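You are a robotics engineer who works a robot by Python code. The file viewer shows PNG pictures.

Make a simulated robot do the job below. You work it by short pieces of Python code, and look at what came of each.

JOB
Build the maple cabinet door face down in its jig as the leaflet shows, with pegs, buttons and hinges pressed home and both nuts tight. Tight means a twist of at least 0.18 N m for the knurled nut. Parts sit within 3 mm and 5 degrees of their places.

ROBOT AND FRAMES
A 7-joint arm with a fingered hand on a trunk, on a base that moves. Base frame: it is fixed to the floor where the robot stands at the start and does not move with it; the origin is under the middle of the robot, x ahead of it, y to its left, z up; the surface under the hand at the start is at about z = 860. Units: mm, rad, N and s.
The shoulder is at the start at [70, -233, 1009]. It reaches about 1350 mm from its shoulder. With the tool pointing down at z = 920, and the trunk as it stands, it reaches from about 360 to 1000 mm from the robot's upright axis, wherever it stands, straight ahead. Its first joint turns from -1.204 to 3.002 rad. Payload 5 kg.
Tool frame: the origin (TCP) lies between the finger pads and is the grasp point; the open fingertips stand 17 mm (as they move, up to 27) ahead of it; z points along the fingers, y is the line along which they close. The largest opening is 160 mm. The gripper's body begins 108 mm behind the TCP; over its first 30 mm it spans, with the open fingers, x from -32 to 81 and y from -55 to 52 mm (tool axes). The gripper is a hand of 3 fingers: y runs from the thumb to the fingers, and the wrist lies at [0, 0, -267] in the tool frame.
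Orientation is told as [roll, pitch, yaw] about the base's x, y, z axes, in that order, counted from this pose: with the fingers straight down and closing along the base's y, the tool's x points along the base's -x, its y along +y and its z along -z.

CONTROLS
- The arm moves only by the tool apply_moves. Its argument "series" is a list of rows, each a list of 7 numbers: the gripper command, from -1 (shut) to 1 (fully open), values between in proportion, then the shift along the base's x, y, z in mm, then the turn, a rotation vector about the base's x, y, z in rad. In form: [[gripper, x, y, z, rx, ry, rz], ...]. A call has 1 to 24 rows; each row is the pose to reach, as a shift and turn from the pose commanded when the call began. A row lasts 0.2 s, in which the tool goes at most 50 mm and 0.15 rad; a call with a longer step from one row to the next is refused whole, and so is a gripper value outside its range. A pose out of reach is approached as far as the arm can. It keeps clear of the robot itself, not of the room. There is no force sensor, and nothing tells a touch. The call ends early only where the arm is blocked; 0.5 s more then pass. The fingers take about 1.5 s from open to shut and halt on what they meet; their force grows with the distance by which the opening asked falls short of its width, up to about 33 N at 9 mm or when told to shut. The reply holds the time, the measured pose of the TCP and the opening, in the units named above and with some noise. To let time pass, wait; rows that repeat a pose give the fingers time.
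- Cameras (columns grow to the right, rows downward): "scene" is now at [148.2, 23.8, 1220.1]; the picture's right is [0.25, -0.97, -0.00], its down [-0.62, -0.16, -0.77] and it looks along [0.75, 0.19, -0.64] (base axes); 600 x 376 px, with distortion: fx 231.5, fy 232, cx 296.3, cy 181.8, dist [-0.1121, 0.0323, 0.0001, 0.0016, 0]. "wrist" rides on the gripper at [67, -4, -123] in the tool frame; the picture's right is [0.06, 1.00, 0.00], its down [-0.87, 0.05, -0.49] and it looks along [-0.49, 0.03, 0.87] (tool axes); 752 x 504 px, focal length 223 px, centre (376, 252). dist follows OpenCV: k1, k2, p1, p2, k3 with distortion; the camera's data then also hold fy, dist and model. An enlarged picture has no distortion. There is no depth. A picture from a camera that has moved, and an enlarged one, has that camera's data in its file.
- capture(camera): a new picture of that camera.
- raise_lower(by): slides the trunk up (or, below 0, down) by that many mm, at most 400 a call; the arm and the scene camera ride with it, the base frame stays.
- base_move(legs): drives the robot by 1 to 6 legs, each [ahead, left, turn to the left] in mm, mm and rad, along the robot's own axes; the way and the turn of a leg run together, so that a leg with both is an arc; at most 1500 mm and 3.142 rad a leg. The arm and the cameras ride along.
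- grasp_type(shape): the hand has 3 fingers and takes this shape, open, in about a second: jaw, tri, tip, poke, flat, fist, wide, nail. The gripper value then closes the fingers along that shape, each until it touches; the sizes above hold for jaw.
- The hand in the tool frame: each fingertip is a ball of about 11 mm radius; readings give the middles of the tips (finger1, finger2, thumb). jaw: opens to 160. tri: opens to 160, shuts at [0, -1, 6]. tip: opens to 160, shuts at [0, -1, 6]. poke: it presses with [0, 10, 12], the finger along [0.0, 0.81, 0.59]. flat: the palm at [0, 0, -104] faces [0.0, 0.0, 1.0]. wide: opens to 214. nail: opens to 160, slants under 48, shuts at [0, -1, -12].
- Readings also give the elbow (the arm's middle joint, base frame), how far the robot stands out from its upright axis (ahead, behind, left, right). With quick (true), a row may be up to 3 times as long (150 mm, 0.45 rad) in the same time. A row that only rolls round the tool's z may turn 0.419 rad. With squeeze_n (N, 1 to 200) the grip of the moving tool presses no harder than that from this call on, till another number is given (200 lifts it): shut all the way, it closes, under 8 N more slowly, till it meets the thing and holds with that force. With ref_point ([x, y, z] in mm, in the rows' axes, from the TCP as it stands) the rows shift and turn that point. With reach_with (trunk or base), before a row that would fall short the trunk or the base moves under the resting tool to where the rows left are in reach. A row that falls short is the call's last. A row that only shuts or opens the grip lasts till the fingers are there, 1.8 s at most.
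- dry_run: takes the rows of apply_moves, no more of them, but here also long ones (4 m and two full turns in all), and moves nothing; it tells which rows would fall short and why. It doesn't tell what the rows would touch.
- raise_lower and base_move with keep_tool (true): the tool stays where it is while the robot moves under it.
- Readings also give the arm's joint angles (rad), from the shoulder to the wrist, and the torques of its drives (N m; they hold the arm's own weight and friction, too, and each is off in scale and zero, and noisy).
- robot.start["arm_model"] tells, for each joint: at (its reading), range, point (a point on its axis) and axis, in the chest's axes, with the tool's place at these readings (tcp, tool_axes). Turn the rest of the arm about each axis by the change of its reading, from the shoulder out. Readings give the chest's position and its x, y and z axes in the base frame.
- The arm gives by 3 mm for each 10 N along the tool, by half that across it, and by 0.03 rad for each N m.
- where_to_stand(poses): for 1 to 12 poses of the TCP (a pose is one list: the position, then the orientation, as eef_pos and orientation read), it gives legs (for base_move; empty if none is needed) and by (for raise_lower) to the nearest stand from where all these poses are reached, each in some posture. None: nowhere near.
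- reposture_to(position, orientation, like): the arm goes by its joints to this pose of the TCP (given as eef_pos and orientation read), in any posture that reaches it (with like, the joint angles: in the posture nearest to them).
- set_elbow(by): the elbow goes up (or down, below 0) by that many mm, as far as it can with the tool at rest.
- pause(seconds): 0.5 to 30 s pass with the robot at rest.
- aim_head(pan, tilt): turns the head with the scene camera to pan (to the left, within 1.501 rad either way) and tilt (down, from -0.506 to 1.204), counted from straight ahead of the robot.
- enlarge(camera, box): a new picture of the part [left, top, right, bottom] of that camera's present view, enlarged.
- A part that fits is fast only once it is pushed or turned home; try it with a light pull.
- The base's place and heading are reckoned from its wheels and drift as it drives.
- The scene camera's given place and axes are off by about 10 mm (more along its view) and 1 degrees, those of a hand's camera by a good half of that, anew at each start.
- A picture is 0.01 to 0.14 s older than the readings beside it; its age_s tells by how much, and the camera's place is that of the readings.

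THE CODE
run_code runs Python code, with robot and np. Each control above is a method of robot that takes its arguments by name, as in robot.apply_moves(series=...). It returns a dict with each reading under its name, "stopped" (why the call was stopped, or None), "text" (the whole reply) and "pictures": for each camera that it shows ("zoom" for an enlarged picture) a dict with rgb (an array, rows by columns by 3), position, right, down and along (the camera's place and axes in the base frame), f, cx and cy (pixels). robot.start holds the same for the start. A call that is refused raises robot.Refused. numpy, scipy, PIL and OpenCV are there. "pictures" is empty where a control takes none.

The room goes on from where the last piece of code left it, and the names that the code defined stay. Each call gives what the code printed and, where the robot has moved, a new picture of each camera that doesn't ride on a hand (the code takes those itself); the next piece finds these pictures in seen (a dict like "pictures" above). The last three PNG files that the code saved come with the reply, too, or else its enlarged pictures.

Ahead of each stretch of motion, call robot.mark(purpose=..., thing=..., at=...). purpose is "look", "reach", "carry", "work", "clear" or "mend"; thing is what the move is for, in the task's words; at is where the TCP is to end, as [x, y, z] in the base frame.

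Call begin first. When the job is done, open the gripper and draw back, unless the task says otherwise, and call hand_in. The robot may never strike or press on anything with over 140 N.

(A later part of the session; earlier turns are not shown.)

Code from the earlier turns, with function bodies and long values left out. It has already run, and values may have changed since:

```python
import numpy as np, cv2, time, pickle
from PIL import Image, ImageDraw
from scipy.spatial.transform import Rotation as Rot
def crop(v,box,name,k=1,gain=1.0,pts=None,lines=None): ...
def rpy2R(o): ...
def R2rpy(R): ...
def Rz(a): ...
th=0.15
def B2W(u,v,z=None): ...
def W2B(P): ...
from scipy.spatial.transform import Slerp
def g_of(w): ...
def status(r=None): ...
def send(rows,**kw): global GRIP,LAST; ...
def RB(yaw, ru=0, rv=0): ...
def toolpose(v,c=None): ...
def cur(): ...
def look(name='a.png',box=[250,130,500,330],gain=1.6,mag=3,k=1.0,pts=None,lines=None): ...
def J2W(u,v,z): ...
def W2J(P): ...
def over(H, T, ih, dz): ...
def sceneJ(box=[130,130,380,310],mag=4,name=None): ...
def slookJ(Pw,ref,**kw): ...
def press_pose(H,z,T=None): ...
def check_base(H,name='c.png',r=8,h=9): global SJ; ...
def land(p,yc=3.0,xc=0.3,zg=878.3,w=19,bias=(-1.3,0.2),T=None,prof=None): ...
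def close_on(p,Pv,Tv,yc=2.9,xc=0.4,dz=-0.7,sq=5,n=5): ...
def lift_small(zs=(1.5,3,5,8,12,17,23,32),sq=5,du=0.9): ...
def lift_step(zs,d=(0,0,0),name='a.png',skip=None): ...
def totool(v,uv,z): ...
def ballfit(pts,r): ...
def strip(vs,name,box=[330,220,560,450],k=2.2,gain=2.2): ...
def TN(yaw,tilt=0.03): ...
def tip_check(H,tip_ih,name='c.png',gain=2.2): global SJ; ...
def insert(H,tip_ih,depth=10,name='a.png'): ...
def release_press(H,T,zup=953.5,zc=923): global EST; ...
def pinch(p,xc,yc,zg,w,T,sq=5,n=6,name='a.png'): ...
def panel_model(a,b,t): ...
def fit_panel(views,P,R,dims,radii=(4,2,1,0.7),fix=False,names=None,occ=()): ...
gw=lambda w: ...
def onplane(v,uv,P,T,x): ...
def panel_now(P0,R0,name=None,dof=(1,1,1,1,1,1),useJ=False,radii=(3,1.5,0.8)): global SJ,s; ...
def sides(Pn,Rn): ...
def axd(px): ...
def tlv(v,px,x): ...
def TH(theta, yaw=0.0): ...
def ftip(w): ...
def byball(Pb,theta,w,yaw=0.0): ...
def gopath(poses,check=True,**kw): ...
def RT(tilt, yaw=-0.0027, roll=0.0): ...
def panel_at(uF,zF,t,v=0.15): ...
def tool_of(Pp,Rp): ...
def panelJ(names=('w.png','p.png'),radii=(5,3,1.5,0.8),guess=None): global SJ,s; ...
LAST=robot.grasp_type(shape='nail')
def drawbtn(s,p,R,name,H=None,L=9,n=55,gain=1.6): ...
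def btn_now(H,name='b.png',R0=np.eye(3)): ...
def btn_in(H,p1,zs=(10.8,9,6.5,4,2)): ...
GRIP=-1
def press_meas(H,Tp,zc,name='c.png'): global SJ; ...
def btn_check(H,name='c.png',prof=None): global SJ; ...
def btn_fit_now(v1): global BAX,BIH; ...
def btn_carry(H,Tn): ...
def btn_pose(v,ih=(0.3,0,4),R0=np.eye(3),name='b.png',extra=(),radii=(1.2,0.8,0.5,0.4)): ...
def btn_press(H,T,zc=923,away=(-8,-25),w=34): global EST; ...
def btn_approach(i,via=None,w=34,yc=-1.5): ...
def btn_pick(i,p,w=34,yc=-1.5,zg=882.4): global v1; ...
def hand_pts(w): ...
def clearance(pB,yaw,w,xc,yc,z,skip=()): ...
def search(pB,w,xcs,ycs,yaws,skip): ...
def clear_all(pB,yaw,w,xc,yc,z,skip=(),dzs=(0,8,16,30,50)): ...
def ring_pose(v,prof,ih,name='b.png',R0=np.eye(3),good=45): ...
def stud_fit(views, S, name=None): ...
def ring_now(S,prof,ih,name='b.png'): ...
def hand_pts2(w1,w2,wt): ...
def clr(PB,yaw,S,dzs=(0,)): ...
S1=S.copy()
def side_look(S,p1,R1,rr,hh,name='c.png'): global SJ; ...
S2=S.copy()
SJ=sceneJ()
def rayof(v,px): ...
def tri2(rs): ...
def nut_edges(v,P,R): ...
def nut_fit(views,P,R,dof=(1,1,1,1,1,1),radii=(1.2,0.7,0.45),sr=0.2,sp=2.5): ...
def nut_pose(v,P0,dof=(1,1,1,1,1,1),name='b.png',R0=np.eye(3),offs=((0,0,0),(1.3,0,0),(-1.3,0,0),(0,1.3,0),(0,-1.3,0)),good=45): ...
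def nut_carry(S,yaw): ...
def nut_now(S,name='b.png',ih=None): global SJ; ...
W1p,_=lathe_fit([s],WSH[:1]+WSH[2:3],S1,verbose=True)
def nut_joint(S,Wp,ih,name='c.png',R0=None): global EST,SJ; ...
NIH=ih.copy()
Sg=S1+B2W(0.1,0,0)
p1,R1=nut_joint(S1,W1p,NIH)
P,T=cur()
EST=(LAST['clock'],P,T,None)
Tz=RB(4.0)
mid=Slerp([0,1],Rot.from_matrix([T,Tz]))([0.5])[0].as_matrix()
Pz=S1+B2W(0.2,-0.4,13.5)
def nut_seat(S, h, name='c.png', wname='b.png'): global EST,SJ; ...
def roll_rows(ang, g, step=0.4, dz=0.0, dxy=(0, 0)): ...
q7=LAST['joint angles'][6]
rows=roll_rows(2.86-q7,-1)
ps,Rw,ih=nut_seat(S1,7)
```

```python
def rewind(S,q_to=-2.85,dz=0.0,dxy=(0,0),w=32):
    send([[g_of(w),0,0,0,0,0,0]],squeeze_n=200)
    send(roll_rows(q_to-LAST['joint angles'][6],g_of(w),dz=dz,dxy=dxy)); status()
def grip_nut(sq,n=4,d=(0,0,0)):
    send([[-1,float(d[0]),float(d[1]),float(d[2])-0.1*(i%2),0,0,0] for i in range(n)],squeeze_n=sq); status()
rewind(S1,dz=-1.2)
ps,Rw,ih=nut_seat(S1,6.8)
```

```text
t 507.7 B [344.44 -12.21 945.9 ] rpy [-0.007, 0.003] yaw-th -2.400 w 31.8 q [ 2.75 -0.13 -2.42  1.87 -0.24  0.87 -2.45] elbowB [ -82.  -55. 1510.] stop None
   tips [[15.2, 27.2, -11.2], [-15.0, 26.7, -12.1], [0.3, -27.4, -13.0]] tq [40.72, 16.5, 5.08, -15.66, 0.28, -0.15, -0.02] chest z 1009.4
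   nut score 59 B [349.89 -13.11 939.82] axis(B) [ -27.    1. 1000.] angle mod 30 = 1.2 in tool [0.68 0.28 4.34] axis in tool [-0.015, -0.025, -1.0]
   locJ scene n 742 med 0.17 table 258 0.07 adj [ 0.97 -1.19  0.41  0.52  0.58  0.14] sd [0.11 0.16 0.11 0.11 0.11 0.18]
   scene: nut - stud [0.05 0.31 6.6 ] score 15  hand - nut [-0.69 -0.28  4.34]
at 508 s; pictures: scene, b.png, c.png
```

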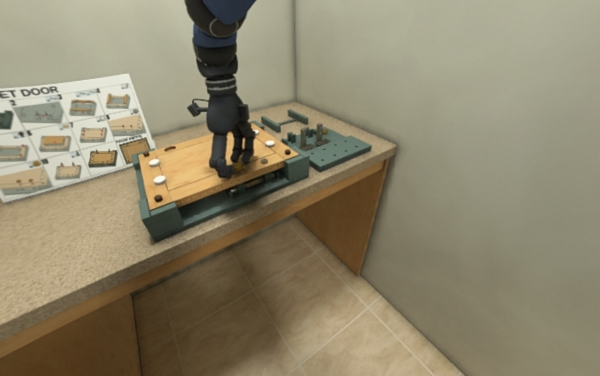

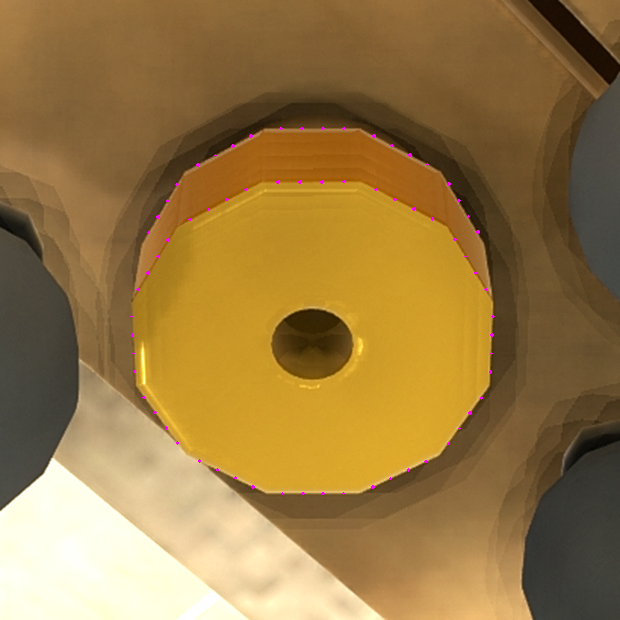

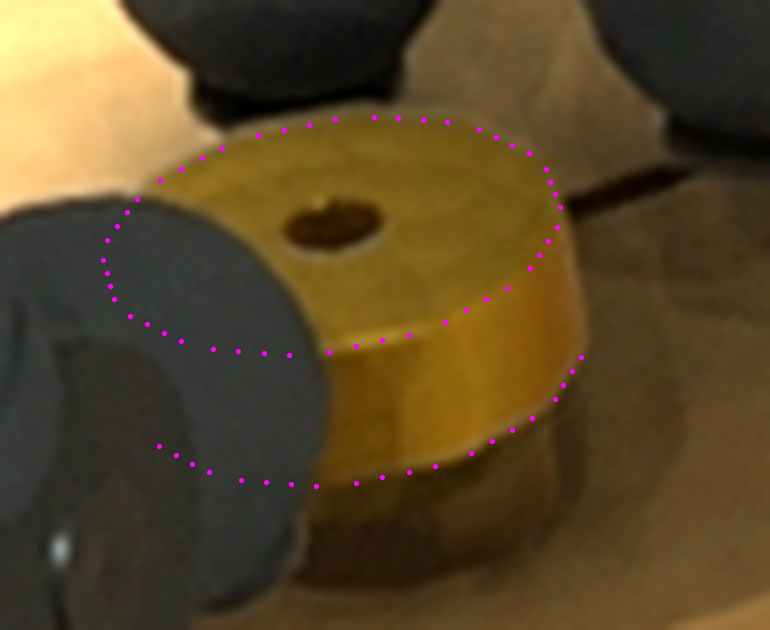

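```python
def yaw_now(): return R2rpy(rpy2R(LAST['orientation']))[2]
def nut_angle(R): return np.degrees((np.arctan2(R[1,0],R[0,0])-th)%(np.pi/6))
def stroke(S,ang,h,dz=-0.8,step=0.4):
    global ps,Rw,ih
    a0=nut_angle(Rw); y0=yaw_now(); rows=roll_rows(ang,-1,step=step,dz=dz); t=robot.dry_run(series=rows)['text']
    if 'every row' not in t: print(t[:300]); return
    send(rows); status(); dy=np.degrees((y0-yaw_now()-ang+np.pi)%(2*np.pi)-np.pi+ang)
    ps,Rw,ih=nut_seat(S,h); print('   hand turned %.1f deg; nut lag mod 30 = %.1f'%(dy,(nut_angle(Rw)-(a0-dy)+5)%30-5))
grip_nut(15,d=B2W(0.5,0.2,0.5))
stroke(S1,5.7,5.8)
```

```text
t 510.0 B [345.56 -13.49 946.7 ] rpy [-0.004, 0.003] yaw-th -2.403 w 13.2 q [ 2.7  -0.08 -2.34  1.86 -0.4   0.86 -2.52] elbowB [ -73.  -94. 1503.] stop None
   tips [[14.5, 15.3, -10.9], [-15.3, 16.3, -11.8], [0.0, -20.2, -13.0]] tq [40.59, 15.07, 7.32, -14.32, 0.48, -0.17, -0.04] chest z 1009.8
t 513.9 B [344.96 -13.5  946.1 ] rpy [-0.005, 0.002] yaw-th -1.826 w 12.9 q [ 2.26  0.11 -1.77  1.79 -1.29  0.64  2.86] elbowB [  -2. -279. 1362.] stop None
   tips [[14.5, 15.3, -10.9], [-14.7, 15.9, -11.1], [0.0, -20.2, -13.0]] tq [50.14, 5.86, 20.38, -9.3, 1.01, -0.13, -0.14] chest z 1008.9
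   nut score 41 B [349.79 -13.65 939.55] axis(B) [ -16.   -9. 1000.] angle mod 30 = 4.8 in tool [0.56 0.28 5.98] axis in tool [-0.011, -0.016, -1.0]
   locJ scene n 764 med 0.20 table 264 0.09 adj [ 1.01 -1.04  0.35  0.4   0.65  0.22] sd [0.12 0.16 0.11 0.12 0.11 0.19]
   scene: nut - stud [-0.03 -0.22  7.27] score 8  hand - nut [-0.4  -0.49  5.98]
   hand turned 326.9 deg; nut lag mod 30 = 0.5
at 514 s; pictures: scene, b.png, c.png
```

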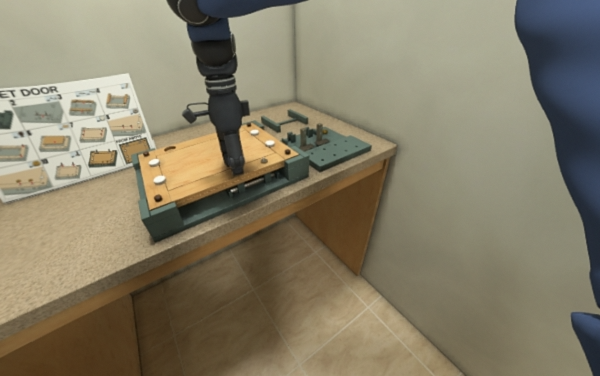

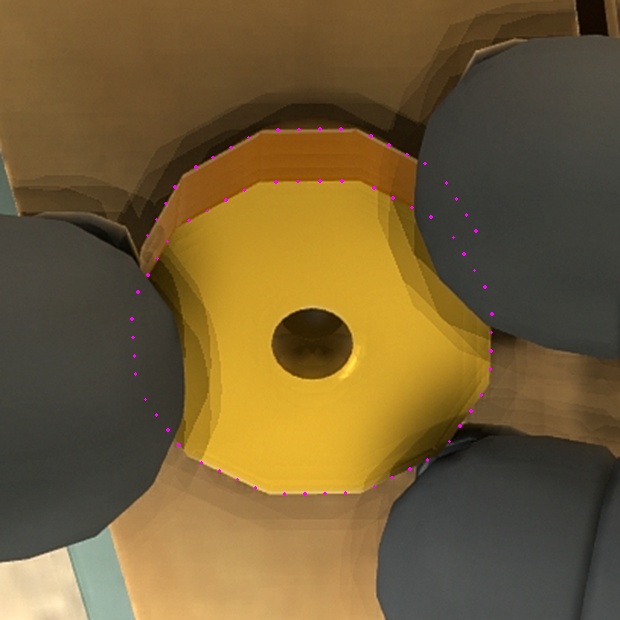

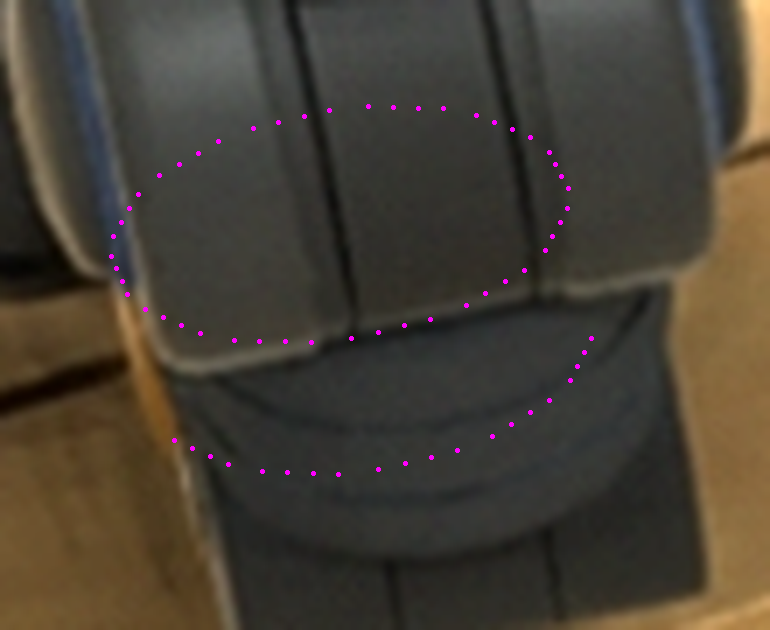

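```python
rewind(S1,dz=-1.5)
ps,Rw,ih=nut_seat(S1,5.8)
```

```text
t 518.9 B [345.1 -11.9 943.8] rpy [-0.007, 0.004] yaw-th -2.386 w 31.8 q [ 2.77 -0.16 -2.46  1.87 -0.17  0.88 -2.43] elbowB [ -78.  -42. 1512.] stop None
   tips [[14.7, 27.2, -11.5], [-13.6, 25.7, -10.7], [0.1, -27.5, -13.6]] tq [40.67, 18.74, 4.03, -15.4, 0.16, -0.26, -0.02] chest z 1009.2
   nut score 61 B [349.44 -14.55 939.06] axis(B) [ -15.   -4. 1000.] angle mod 30 = 4.6 in tool [0.63 0.6  3.26] axis in tool [-0.009, -0.015, -1.0]
   locJ scene n 762 med 0.17 table 255 0.06 adj [ 0.88 -1.36  0.45  0.62  0.63  0.24] sd [0.11 0.16 0.12 0.12 0.11 0.19]
   scene: nut - stud [0.   0.02 6.43] score 18  hand - nut [-0.86 -0.03  3.27]
at 519 s; pictures: scene, b.png, c.png
```

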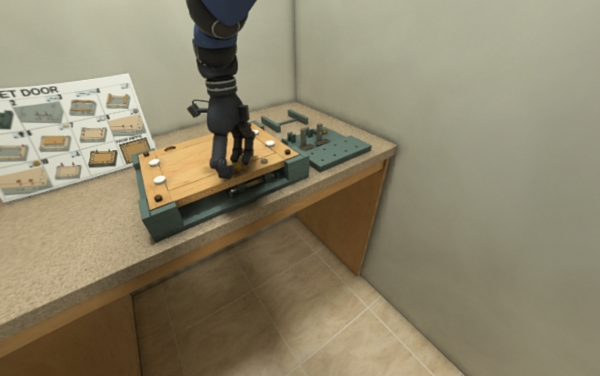

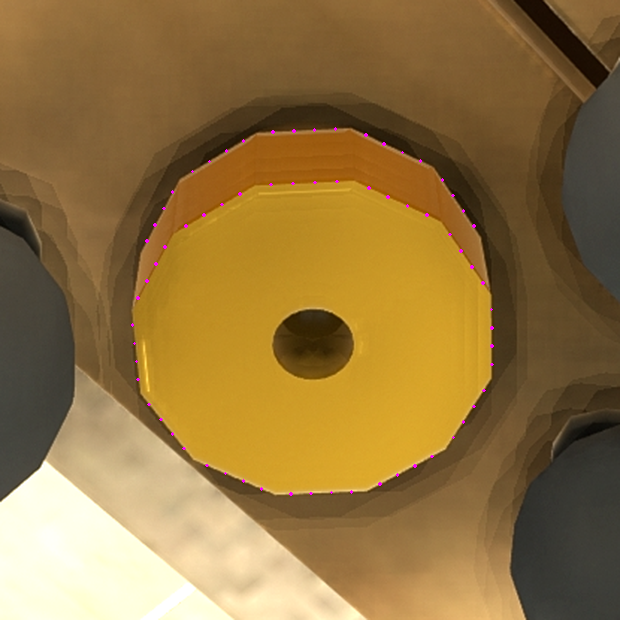

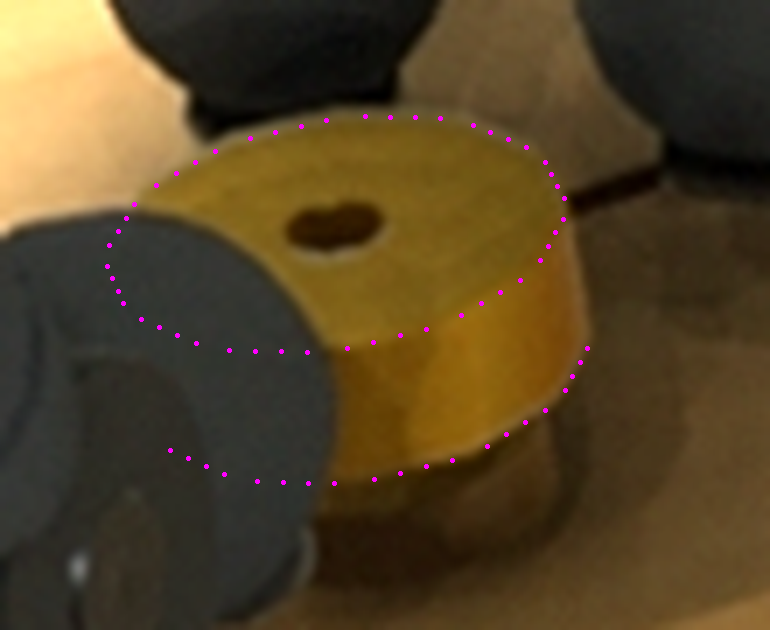

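```python
s=slookJ((S1+S2)/2+[0,0,-20],SJ,size=(80,50)); crop(s,[0,0,s.img.shape[1],s.img.shape[0]],'c.png',2.5,1.6)
s2=slookJ(S2,SJ); stud_fit([s2],S2,'a.png')
# bar edges against the model height
import inspect as _i
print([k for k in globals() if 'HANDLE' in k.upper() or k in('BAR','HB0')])
for z in (-24,-28,-32):
    pass
uv=s.proj(np.array([J2W(-122.6,vv,-30) for vv in (-55,)]))[0]; print(uv)
def col_profile(s,vv):
    zs=np.arange(-45,-15,0.25); X=np.array([J2W(-122.6,vv,z) for z in zs]); uv=s.proj(X)
    return zs,cv2.remap(s.img.astype(np.float32),uv[None,:,0].astype(np.float32),uv[None,:,1].astype(np.float32),cv2.INTER_LINEAR)[0]
for vv in (-45,-70):
    zs,pr=col_profile(s,vv); print(vv,[(z,int(c[0]-c[1]),int(c.mean())) for z,c in zip(zs[::4],pr[::4])])
```

```text
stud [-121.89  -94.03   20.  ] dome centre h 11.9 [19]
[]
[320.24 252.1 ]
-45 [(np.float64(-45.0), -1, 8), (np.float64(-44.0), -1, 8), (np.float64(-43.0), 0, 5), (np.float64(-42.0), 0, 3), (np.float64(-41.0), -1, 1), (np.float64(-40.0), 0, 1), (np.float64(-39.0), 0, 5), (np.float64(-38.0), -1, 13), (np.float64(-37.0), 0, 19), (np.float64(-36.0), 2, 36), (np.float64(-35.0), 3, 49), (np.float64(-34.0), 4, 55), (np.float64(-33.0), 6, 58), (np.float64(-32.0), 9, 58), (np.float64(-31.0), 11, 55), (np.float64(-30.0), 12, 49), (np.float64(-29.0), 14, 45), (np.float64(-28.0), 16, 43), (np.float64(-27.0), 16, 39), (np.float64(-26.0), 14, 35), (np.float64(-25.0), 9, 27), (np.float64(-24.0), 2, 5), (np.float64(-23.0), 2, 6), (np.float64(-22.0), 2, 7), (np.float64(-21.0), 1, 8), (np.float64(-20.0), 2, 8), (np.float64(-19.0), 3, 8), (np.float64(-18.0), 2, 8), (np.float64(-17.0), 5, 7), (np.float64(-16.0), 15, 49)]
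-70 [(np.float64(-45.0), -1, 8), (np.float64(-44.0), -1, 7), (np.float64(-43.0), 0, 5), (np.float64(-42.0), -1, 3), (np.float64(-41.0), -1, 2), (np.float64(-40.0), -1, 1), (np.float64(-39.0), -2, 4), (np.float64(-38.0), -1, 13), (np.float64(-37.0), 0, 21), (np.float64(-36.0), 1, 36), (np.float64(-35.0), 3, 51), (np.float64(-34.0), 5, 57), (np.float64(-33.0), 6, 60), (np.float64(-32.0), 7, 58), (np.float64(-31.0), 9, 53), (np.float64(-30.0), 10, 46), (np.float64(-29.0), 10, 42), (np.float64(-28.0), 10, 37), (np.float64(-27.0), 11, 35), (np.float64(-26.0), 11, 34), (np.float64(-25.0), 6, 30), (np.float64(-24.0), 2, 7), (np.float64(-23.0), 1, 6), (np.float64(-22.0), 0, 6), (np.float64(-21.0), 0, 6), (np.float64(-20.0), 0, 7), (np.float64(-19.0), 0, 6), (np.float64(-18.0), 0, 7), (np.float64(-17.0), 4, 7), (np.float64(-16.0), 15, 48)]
at 519 s; pictures: c.png, a.png
```

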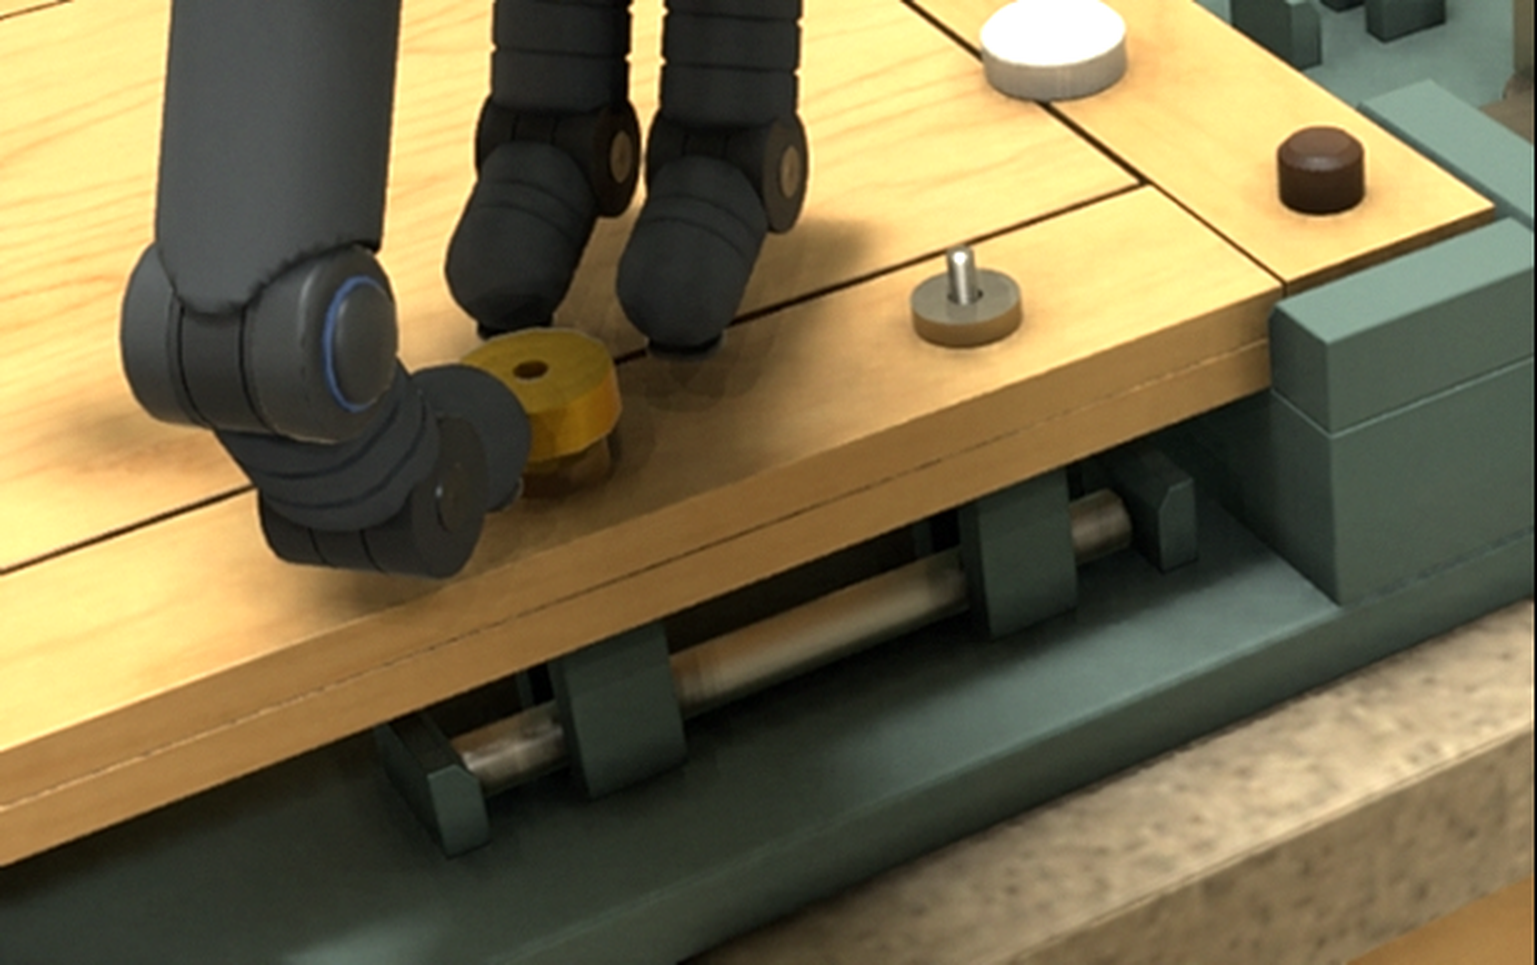

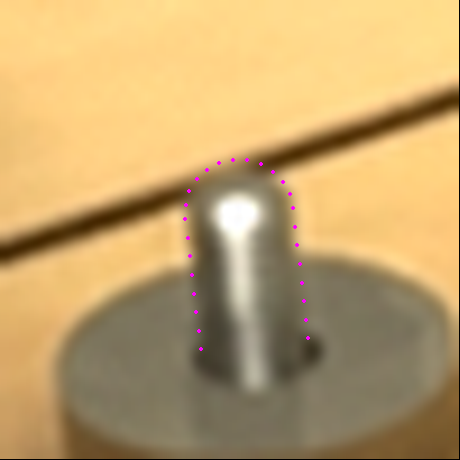

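```python
grip_nut(15,d=B2W(0.7,0,1.4))
stroke(S1,5.7,5.8,dz=-0.6)
```

```text
t 520.1 B [345.05 -12.2  943.7 ] rpy [-0.006, 0.003] yaw-th -2.391 w 14.2 q [ 2.72 -0.11 -2.38  1.87 -0.33  0.87 -2.49] elbowB [ -75.  -75. 1506.] stop None
   tips [[15.3, 14.5, -11.4], [-15.4, 16.5, -12.0], [0.1, -22.1, -14.1]] tq [41.98, 16.36, 7.9, -14.82, 0.47, -0.1, 0.12] chest z 1009.9
t 523.8 B [345.45 -12.26 943.6 ] rpy [-0.001, 0.005] yaw-th -1.808 w 14.1 q [ 2.24  0.12 -1.75  1.79 -1.32  0.62  2.84] elbowB [   3. -286. 1354.] stop None
   tips [[15.0, 17.0, -11.2], [-15.4, 16.5, -12.0], [-0.6, -20.9, -14.6]] tq [52.8, 6.98, 19.05, -9.61, 0.1, -0.43, 0.06] chest z 1009.3
   nut score 44 B [350.82 -14.03 939.41] axis(B) [  -1.   -8. 1000.] angle mod 30 = 9.7 in tool [-0.21  0.23  4.72] axis in tool [-0.006, 0.001, -1.0]
   locJ scene n 754 med 0.18 table 267 0.08 adj [ 0.82 -1.05  0.51  0.29  0.62  0.3 ] sd [0.12 0.16 0.11 0.12 0.11 0.19]
   scene: nut - stud [0.03 1.21 5.48] score 10  hand - nut [-0.18  0.25  4.72]
   hand turned 326.6 deg; nut lag mod 30 = 1.7
at 524 s; pictures: scene, b.png, c.png
```

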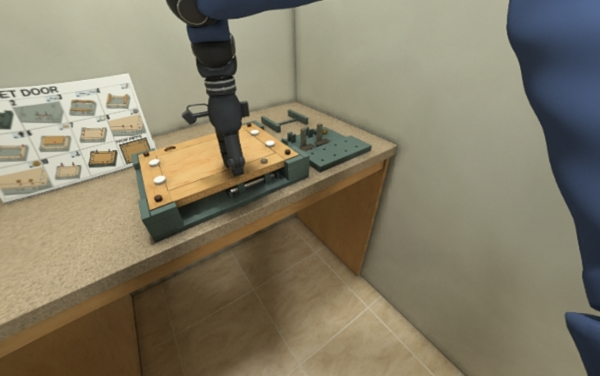

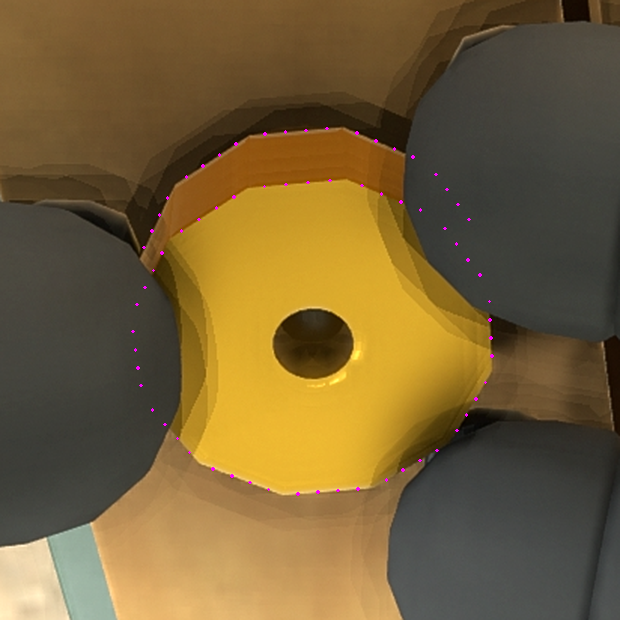

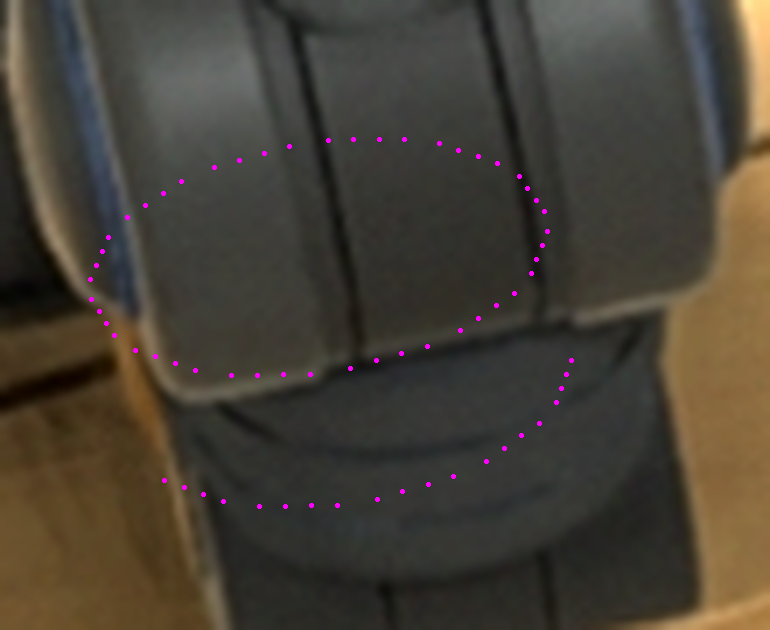

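```python
rewind(S1,dz=0.3)
ps,Rw,ih=nut_seat(S1,5.6)
```

```text
t 528.9 B [345.58 -12.08 944.1 ] rpy [-0.004, 0.004] yaw-th -2.395 w 31.8 q [ 2.75 -0.14 -2.43  1.87 -0.24  0.87 -2.45] elbowB [ -77.  -55. 1508.] stop None
   tips [[15.4, 26.4, -11.5], [-14.2, 26.7, -12.2], [0.4, -28.3, -13.2]] tq [41.49, 18.13, 5.29, -15.65, 0.24, -0.2, 0.1] chest z 1009.6
   nut score 57 B [349.39 -13.21 938.79] axis(B) [ -10.   -1. 1000.] angle mod 30 = 9.8 in tool [ 0.29 -0.2   3.98] axis in tool [-0.006, -0.01, -1.0]
   locJ scene n 758 med 0.18 table 257 0.07 adj [ 0.86 -1.34  0.41  0.57  0.58  0.32] sd [0.11 0.16 0.11 0.12 0.11 0.19]
   scene: nut - stud [0.05 0.34 6.13] score 14  hand - nut [-0.07 -0.36  3.98]
at 529 s; pictures: scene, b.png, c.png
```

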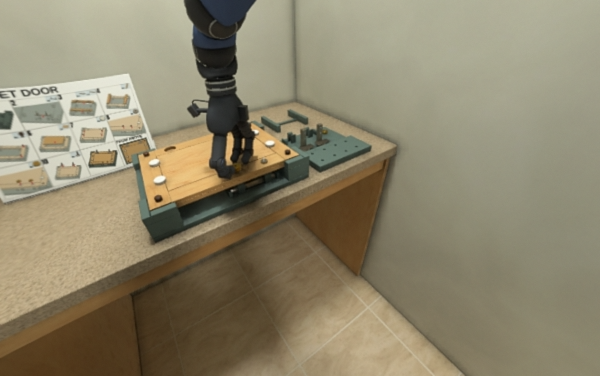

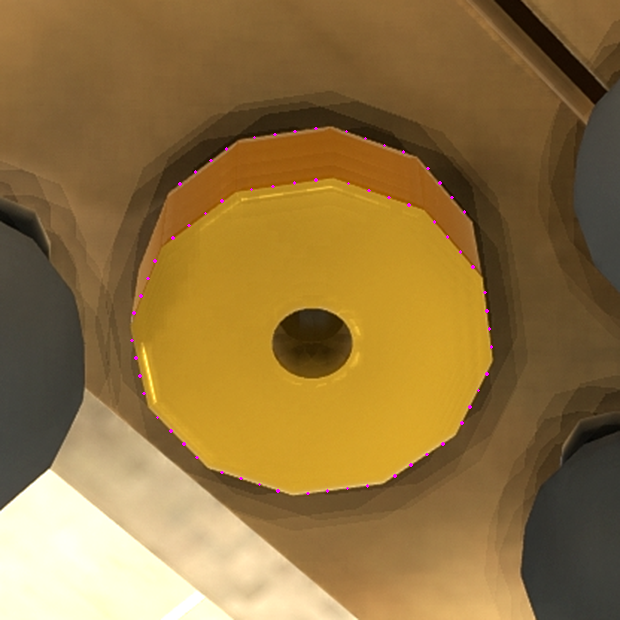

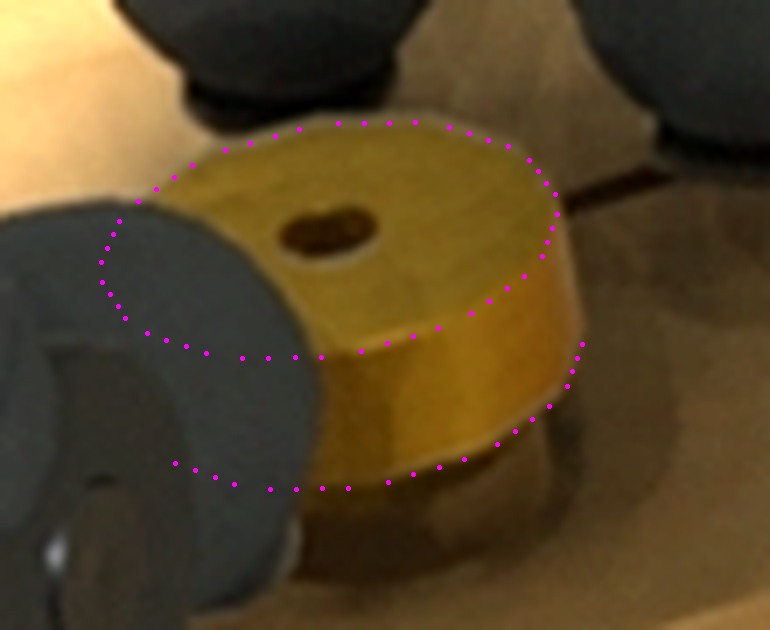

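```python
grip_nut(20,d=B2W(0,0.3,0.8))
stroke(S1,5.7,5.3,dz=-0.6)
```

```text
t 531.0 B [346.62 -12.54 943.5 ] rpy [-0.003, 0.003] yaw-th -2.401 w 13.0 q [ 2.7  -0.09 -2.34  1.86 -0.4   0.86 -2.52] elbowB [ -75.  -94. 1503.] stop None
   tips [[14.8, 15.6, -10.9], [-14.8, 16.1, -10.0], [0.8, -20.2, -14.0]] tq [42.43, 14.5, 8.71, -14.07, 0.98, -0.13, 0.05] chest z 1009.4
t 534.7 B [347.1  -12.71 943.4 ] rpy [-0.002, 0.004] yaw-th -1.823 w 12.3 q [ 2.26  0.11 -1.77  1.79 -1.29  0.64  2.86] elbowB [   2. -282. 1361.] stop None
   tips [[14.8, 15.6, -10.9], [-14.8, 16.1, -10.0], [-0.1, -19.7, -13.4]] tq [54.33, 7.3, 22.74, -10.67, 0.82, -0.16, -0.13] chest z 1009.9
   nut score 38 B [351.03 -14.85 938.63] axis(B) [   6.  -11. 1000.] angle mod 30 = 13.5 in tool [0.33 0.39 6.17] axis in tool [-0.005, 0.005, -1.0]
   locJ scene n 759 med 0.18 table 263 0.08 adj [ 0.6  -1.27  0.56  0.48  0.46  0.4 ] sd [0.12 0.16 0.12 0.12 0.12 0.19]
   scene: nut - stud [ 0.07 -0.56  4.3 ] score 8  hand - nut [-0.44 -0.25  6.17]
   hand turned 326.9 deg; nut lag mod 30 = 0.6
at 535 s; pictures: scene, b.png, c.png
```

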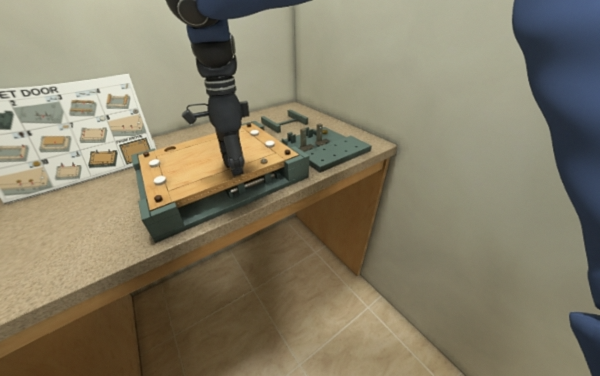

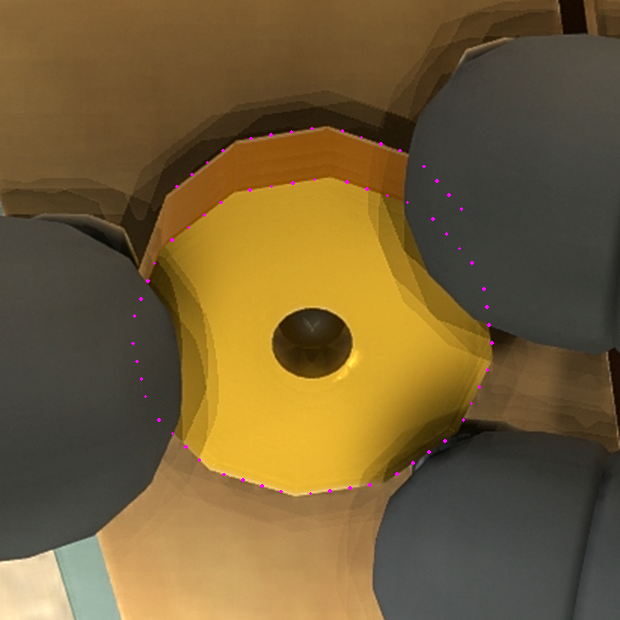

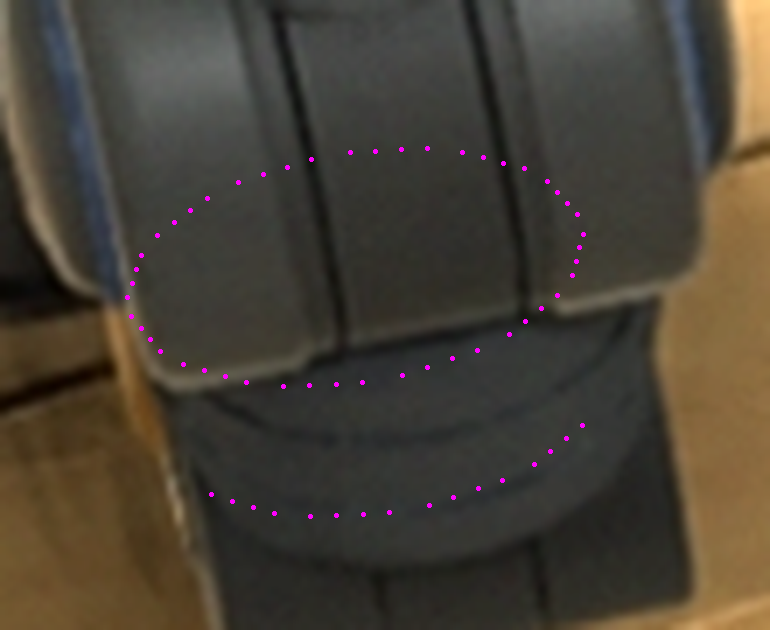

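```python
rewind(S1,dz=-0.8)
ps,Rw,ih=nut_seat(S1,5.2,name='d.png',wname=None)
grip_nut(25,d=(0,0,float(np.clip(5.2-ih[2],-1.5,1.5))))
stroke(S1,2.6,5.0,dz=-0.3)
```

```text
t 539.7 B [347.36 -12.95 942.9 ] rpy [-0.006, 0.0] yaw-th -2.393 w 31.6 q [ 2.75 -0.14 -2.43  1.87 -0.23  0.88 -2.45] elbowB [ -77.  -51. 1510.] stop None
   tips [[14.5, 27.0, -12.0], [-14.5, 25.6, -12.5], [-0.6, -27.4, -12.8]] tq [41.19, 18.83, 4.81, -15.14, 0.2, -0.21, -0.05] chest z 1009.2
   nut score 57 B [350.33 -13.5  938.01] axis(B) [  -5.   -5. 1000.] angle mod 30 = 13.5 in tool [ 0.62 -0.4   4.13] axis in tool [-0.01, -0.007, -1.0]
   locJ scene n 749 med 0.19 table 261 0.06 adj [ 0.67 -1.71  0.33  0.78  0.55  0.46] sd [0.12 0.16 0.12 0.12 0.11 0.19]
   scene: nut - stud [0.06 0.38 5.56] score 13  hand - nut [-0.15 -0.72  4.12]
t 540.9 B [346.63 -13.15 945.3 ] rpy [-0.006, 0.0] yaw-th -2.399 w 14.3 q [ 2.7  -0.09 -2.35  1.86 -0.38  0.87 -2.51] elbowB [ -72.  -89. 1503.] stop None
   tips [[15.6, 16.4, -11.5], [-15.3, 16.1, -13.2], [-0.1, -20.2, -14.2]] tq [42.36, 15.92, 7.1, -13.84, 0.25, -0.08, -0.01] chest z 1009.5
t 543.2 B [346.75 -13.67 945.3 ] rpy [0.006, -0.007] yaw-th 1.283 w 13.1 q [ 2.38  0.08 -1.93  1.81 -1.08  0.72 -0.19] elbowB [ -22. -240. 1410.] stop None
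   tips [[15.6, 16.4, -11.5], [-15.3, 16.1, -13.2], [0.4, -19.9, -14.4]] tq [49.05, 6.47, 21.34, -9.61, 1.3, 0.73, 0.2] chest z 1007.8
   nut score 38 B [350.   -14.5  938.84] axis(B) [   1.    9. 1000.] angle mod 30 = 15.3 in tool [0.44 0.5  5.82] axis in tool [-0.012, 0.01, -1.0]
   locJ scene n 736 med 0.16 table 262 0.07 adj [ 0.83 -1.31  0.5   0.52  0.68  0.34] sd [0.12 0.16 0.12 0.12 0.11 0.19]
   scene: nut - stud [-0.06 -0.41  5.53] score 9  hand - nut [0.64 0.25 5.82]
   hand turned 149.0 deg; nut lag mod 30 = 0.9
at 543 s; pictures: scene, d.png, b.png, c.png
```

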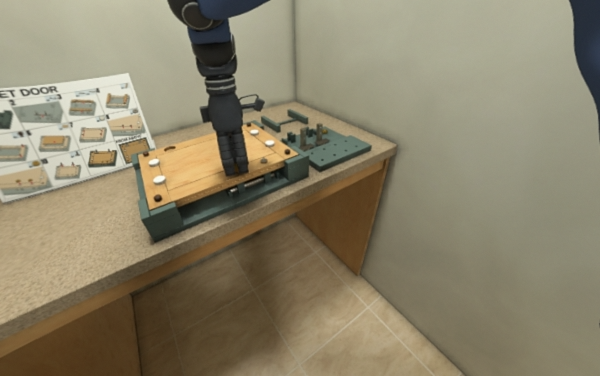

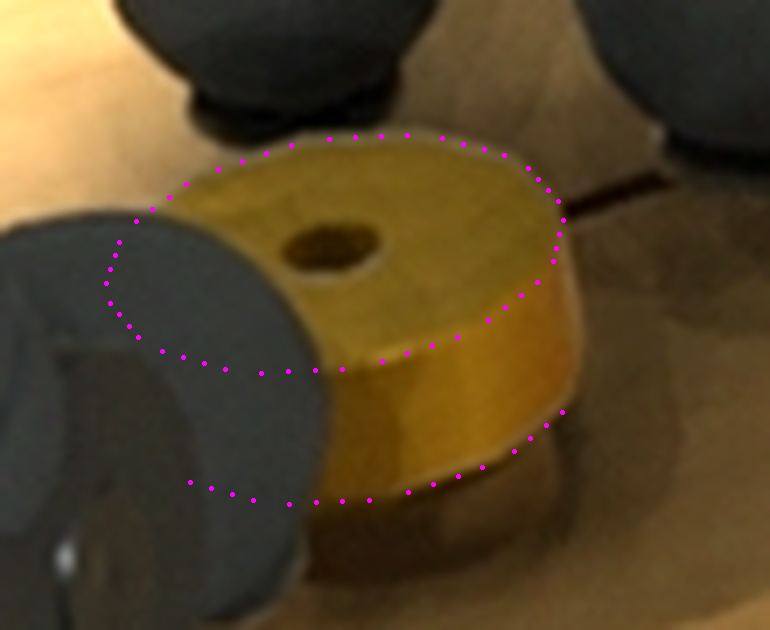

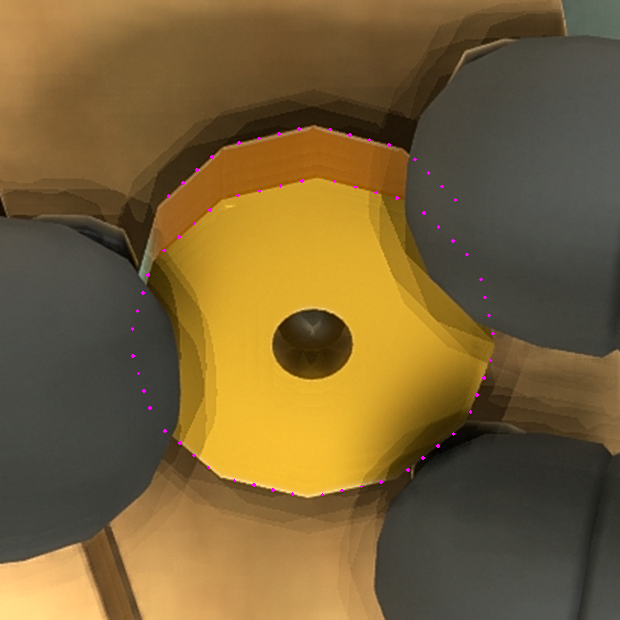

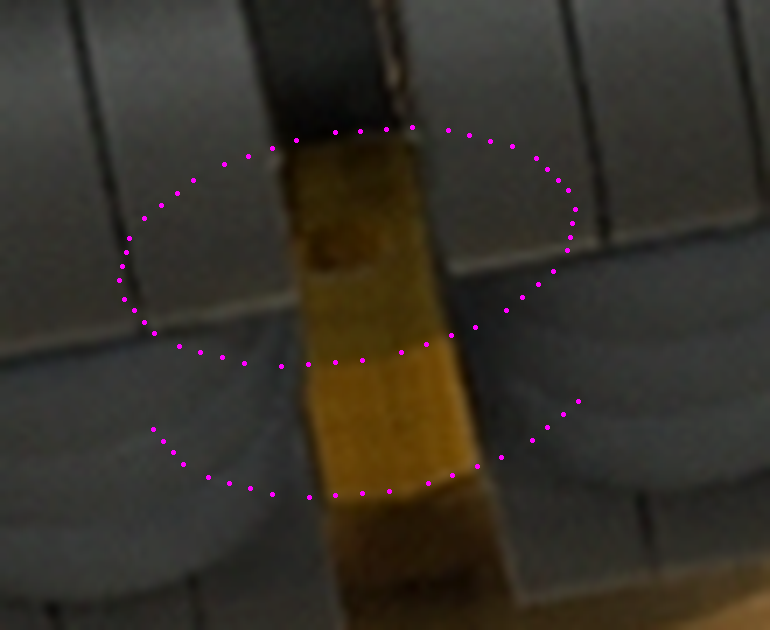

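```python
def nut_quick(name='b.png'):
    global EST,Rw,ih
    EST=None; v1=look(None,box=[312,195,437,285],mag=6); P,T=toolpose(v1)
    pw,Rw=nut_pose(v1,P+T@ih,name=name,good=36); ih=T.T@(pw-P); return pw,Rw
def tighten_step(ang,step=0.3):
    a0=nut_angle(Rw); y0=yaw_now(); send(roll_rows(ang,-1,step=step)); dy=np.degrees((y0-yaw_now()+np.pi)%(2*np.pi)-np.pi)
    nut_quick(); lag=(nut_angle(Rw)-(a0-dy)+5)%30-5
    print('   hand %.1f deg, lag mod 30 %.1f, q7 %.2f tq'%(dy,lag,LAST['joint angles'][6]),LAST['joint torques'][4:],LAST['fingertips']); return lag
for i in range(4):
    lag=tighten_step(0.75)
    if abs(lag)>2.5 or LAST['joint angles'][6]>2.2: break
```

```text
nut score 40 B [350.97 -13.46 937.97] axis(B) [   1.    6. 1000.] angle mod 30 = 3.3 in tool [0.25 0.46 5.98] axis in tool [-0.004, 0.018, -1.0]
   hand 42.7 deg, lag mod 30 0.7, q7 0.52 tq [0.96, 0.43, 0.22] [[15.6, 16.4, -11.5], [-15.2, 16.8, -12.0], [0.4, -19.9, -14.4]]
   nut score 42 B [351.05 -14.18 937.12] axis(B) [   3.   -6. 1000.] angle mod 30 = 2.3 in tool [-1.14  0.2   5.85] axis in tool [0.004, 0.005, -1.0]
   hand 43.0 deg, lag mod 30 11.9, q7 1.26 tq [1.56, -0.88, 0.16] [[15.0, 14.5, -11.3], [-15.2, 16.8, -12.0], [0.4, -19.9, -14.4]]
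at 546 s; pictures: scene, b.png
```

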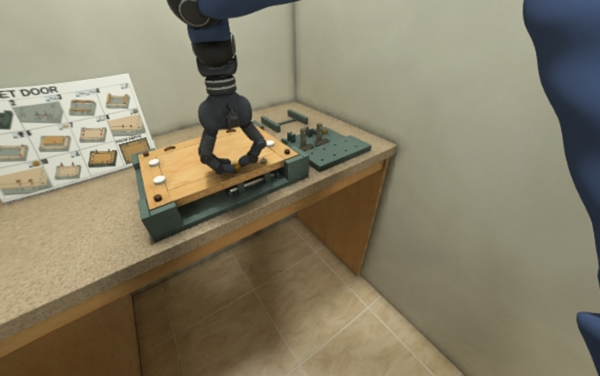

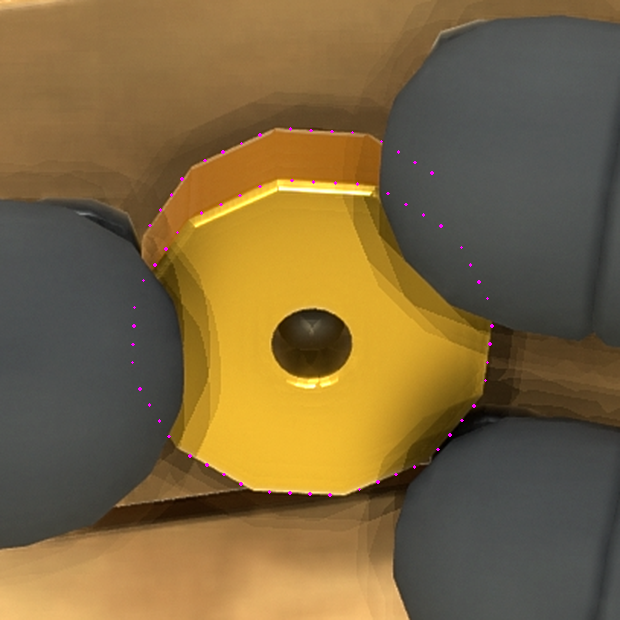

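```python
send([[-1,0,0,-0.1*(i%2),0,0,0] for i in range(3)],squeeze_n=200); status(); nut_quick(None)
for i in range(2): lag=tighten_step(0.35,step=0.12)
```

```text
t 546.3 B [345.06 -12.81 945.  ] rpy [0.006, 0.009] yaw-th -0.216 w 12.9 q [ 2.29  0.1  -1.81  1.79 -1.24  0.67  1.26] elbowB [  -2. -271. 1374.] stop None
   tips [[15.0, 14.5, -11.3], [-15.2, 16.8, -12.0], [0.4, -19.9, -14.4]] tq [52.33, 6.09, 21.25, -13.06, 1.68, -0.95, 0.27] chest z 1008.0
   nut score 40 B [351.09 -14.19 937.08] axis(B) [   3.   -4. 1000.] angle mod 30 = 2.3 in tool [-1.15  0.22  5.85] axis in tool [0.005, 0.006, -1.0]
   nut score 41 B [350.6  -14.57 938.3 ] axis(B) [   5.   -4. 1000.] angle mod 30 = 13.4 in tool [-1.21  0.27  5.97] axis in tool [0.004, 0.001, -1.0]
   hand 19.4 deg, lag mod 30 0.5, q7 1.61 tq [0.76, -1.07, 0.43] [[15.0, 14.5, -11.3], [-15.2, 16.8, -12.0], [0.4, -19.9, -14.4]]
   nut score 32 B [351.62 -13.46 939.11] axis(B) [ -1. -46. 999.] angle mod 30 = 26.5 in tool [-1.12  0.64  5.68] axis in tool [-0.023, -0.032, -0.999]
   hand 19.9 deg, lag mod 30 3.1, q7 1.96 tq [0.82, -1.27, 0.17] [[15.0, 14.5, -11.3], [-14.4, 17.9, -11.1], [0.4, -19.9, -14.4]]
at 548 s; pictures: scene, b.png
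```

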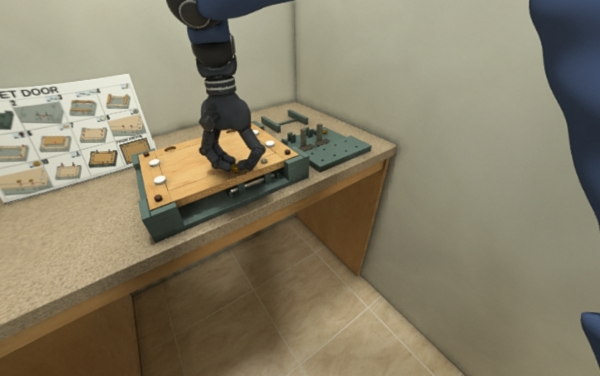

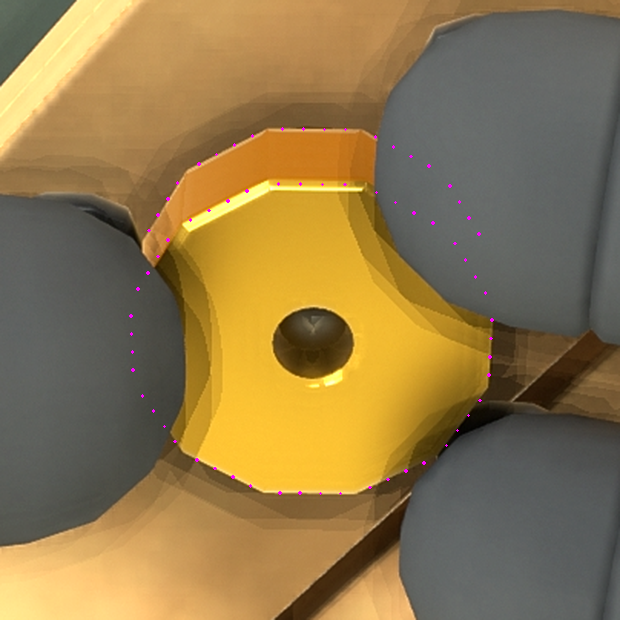

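```python
def tq7(n=3):
    global LAST
    a=[LAST['joint torques'][6]]
    for i in range(n): LAST=robot.pause(seconds=0.5); a.append(LAST['joint torques'][6])
    print('   q7 torque',a,'mean %.2f'%np.mean(a)); return np.mean(a)
for i in range(2):
    lag=tighten_step(0.38,step=0.13); tq7(2)
    if lag>15: break
```

```text
nut score 40 B [351.19 -14.07 938.47] axis(B) [   5.   -5. 1000.] angle mod 30 = 6.0 in tool [-1.71  0.64  6.14] axis in tool [0.006, -0.006, -1.0]
   hand 21.7 deg, lag mod 30 1.1, q7 2.33 tq [0.19, -0.69, 0.33] [[15.0, 14.5, -11.3], [-14.4, 17.9, -11.1], [0.4, -19.9, -14.4]]
   q7 torque [0.33, 0.49, 0.42] mean 0.41
   nut score 31 B [351.43 -14.65 938.06] axis(B) [  11.   -3. 1000.] angle mod 30 = 4.4 in tool [-3.2   0.85  6.1 ] axis in tool [0.002, -0.002, -1.0]
   hand 22.3 deg, lag mod 30 20.7, q7 2.72 tq [-0.74, -0.94, 0.19] [[15.6, 8.2, -15.0], [-15.0, 19.1, -11.4], [0.1, -20.2, -12.7]]
   q7 torque [0.19, 0.19, 0.15] mean 0.18
at 553 s; pictures: scene, b.png
```

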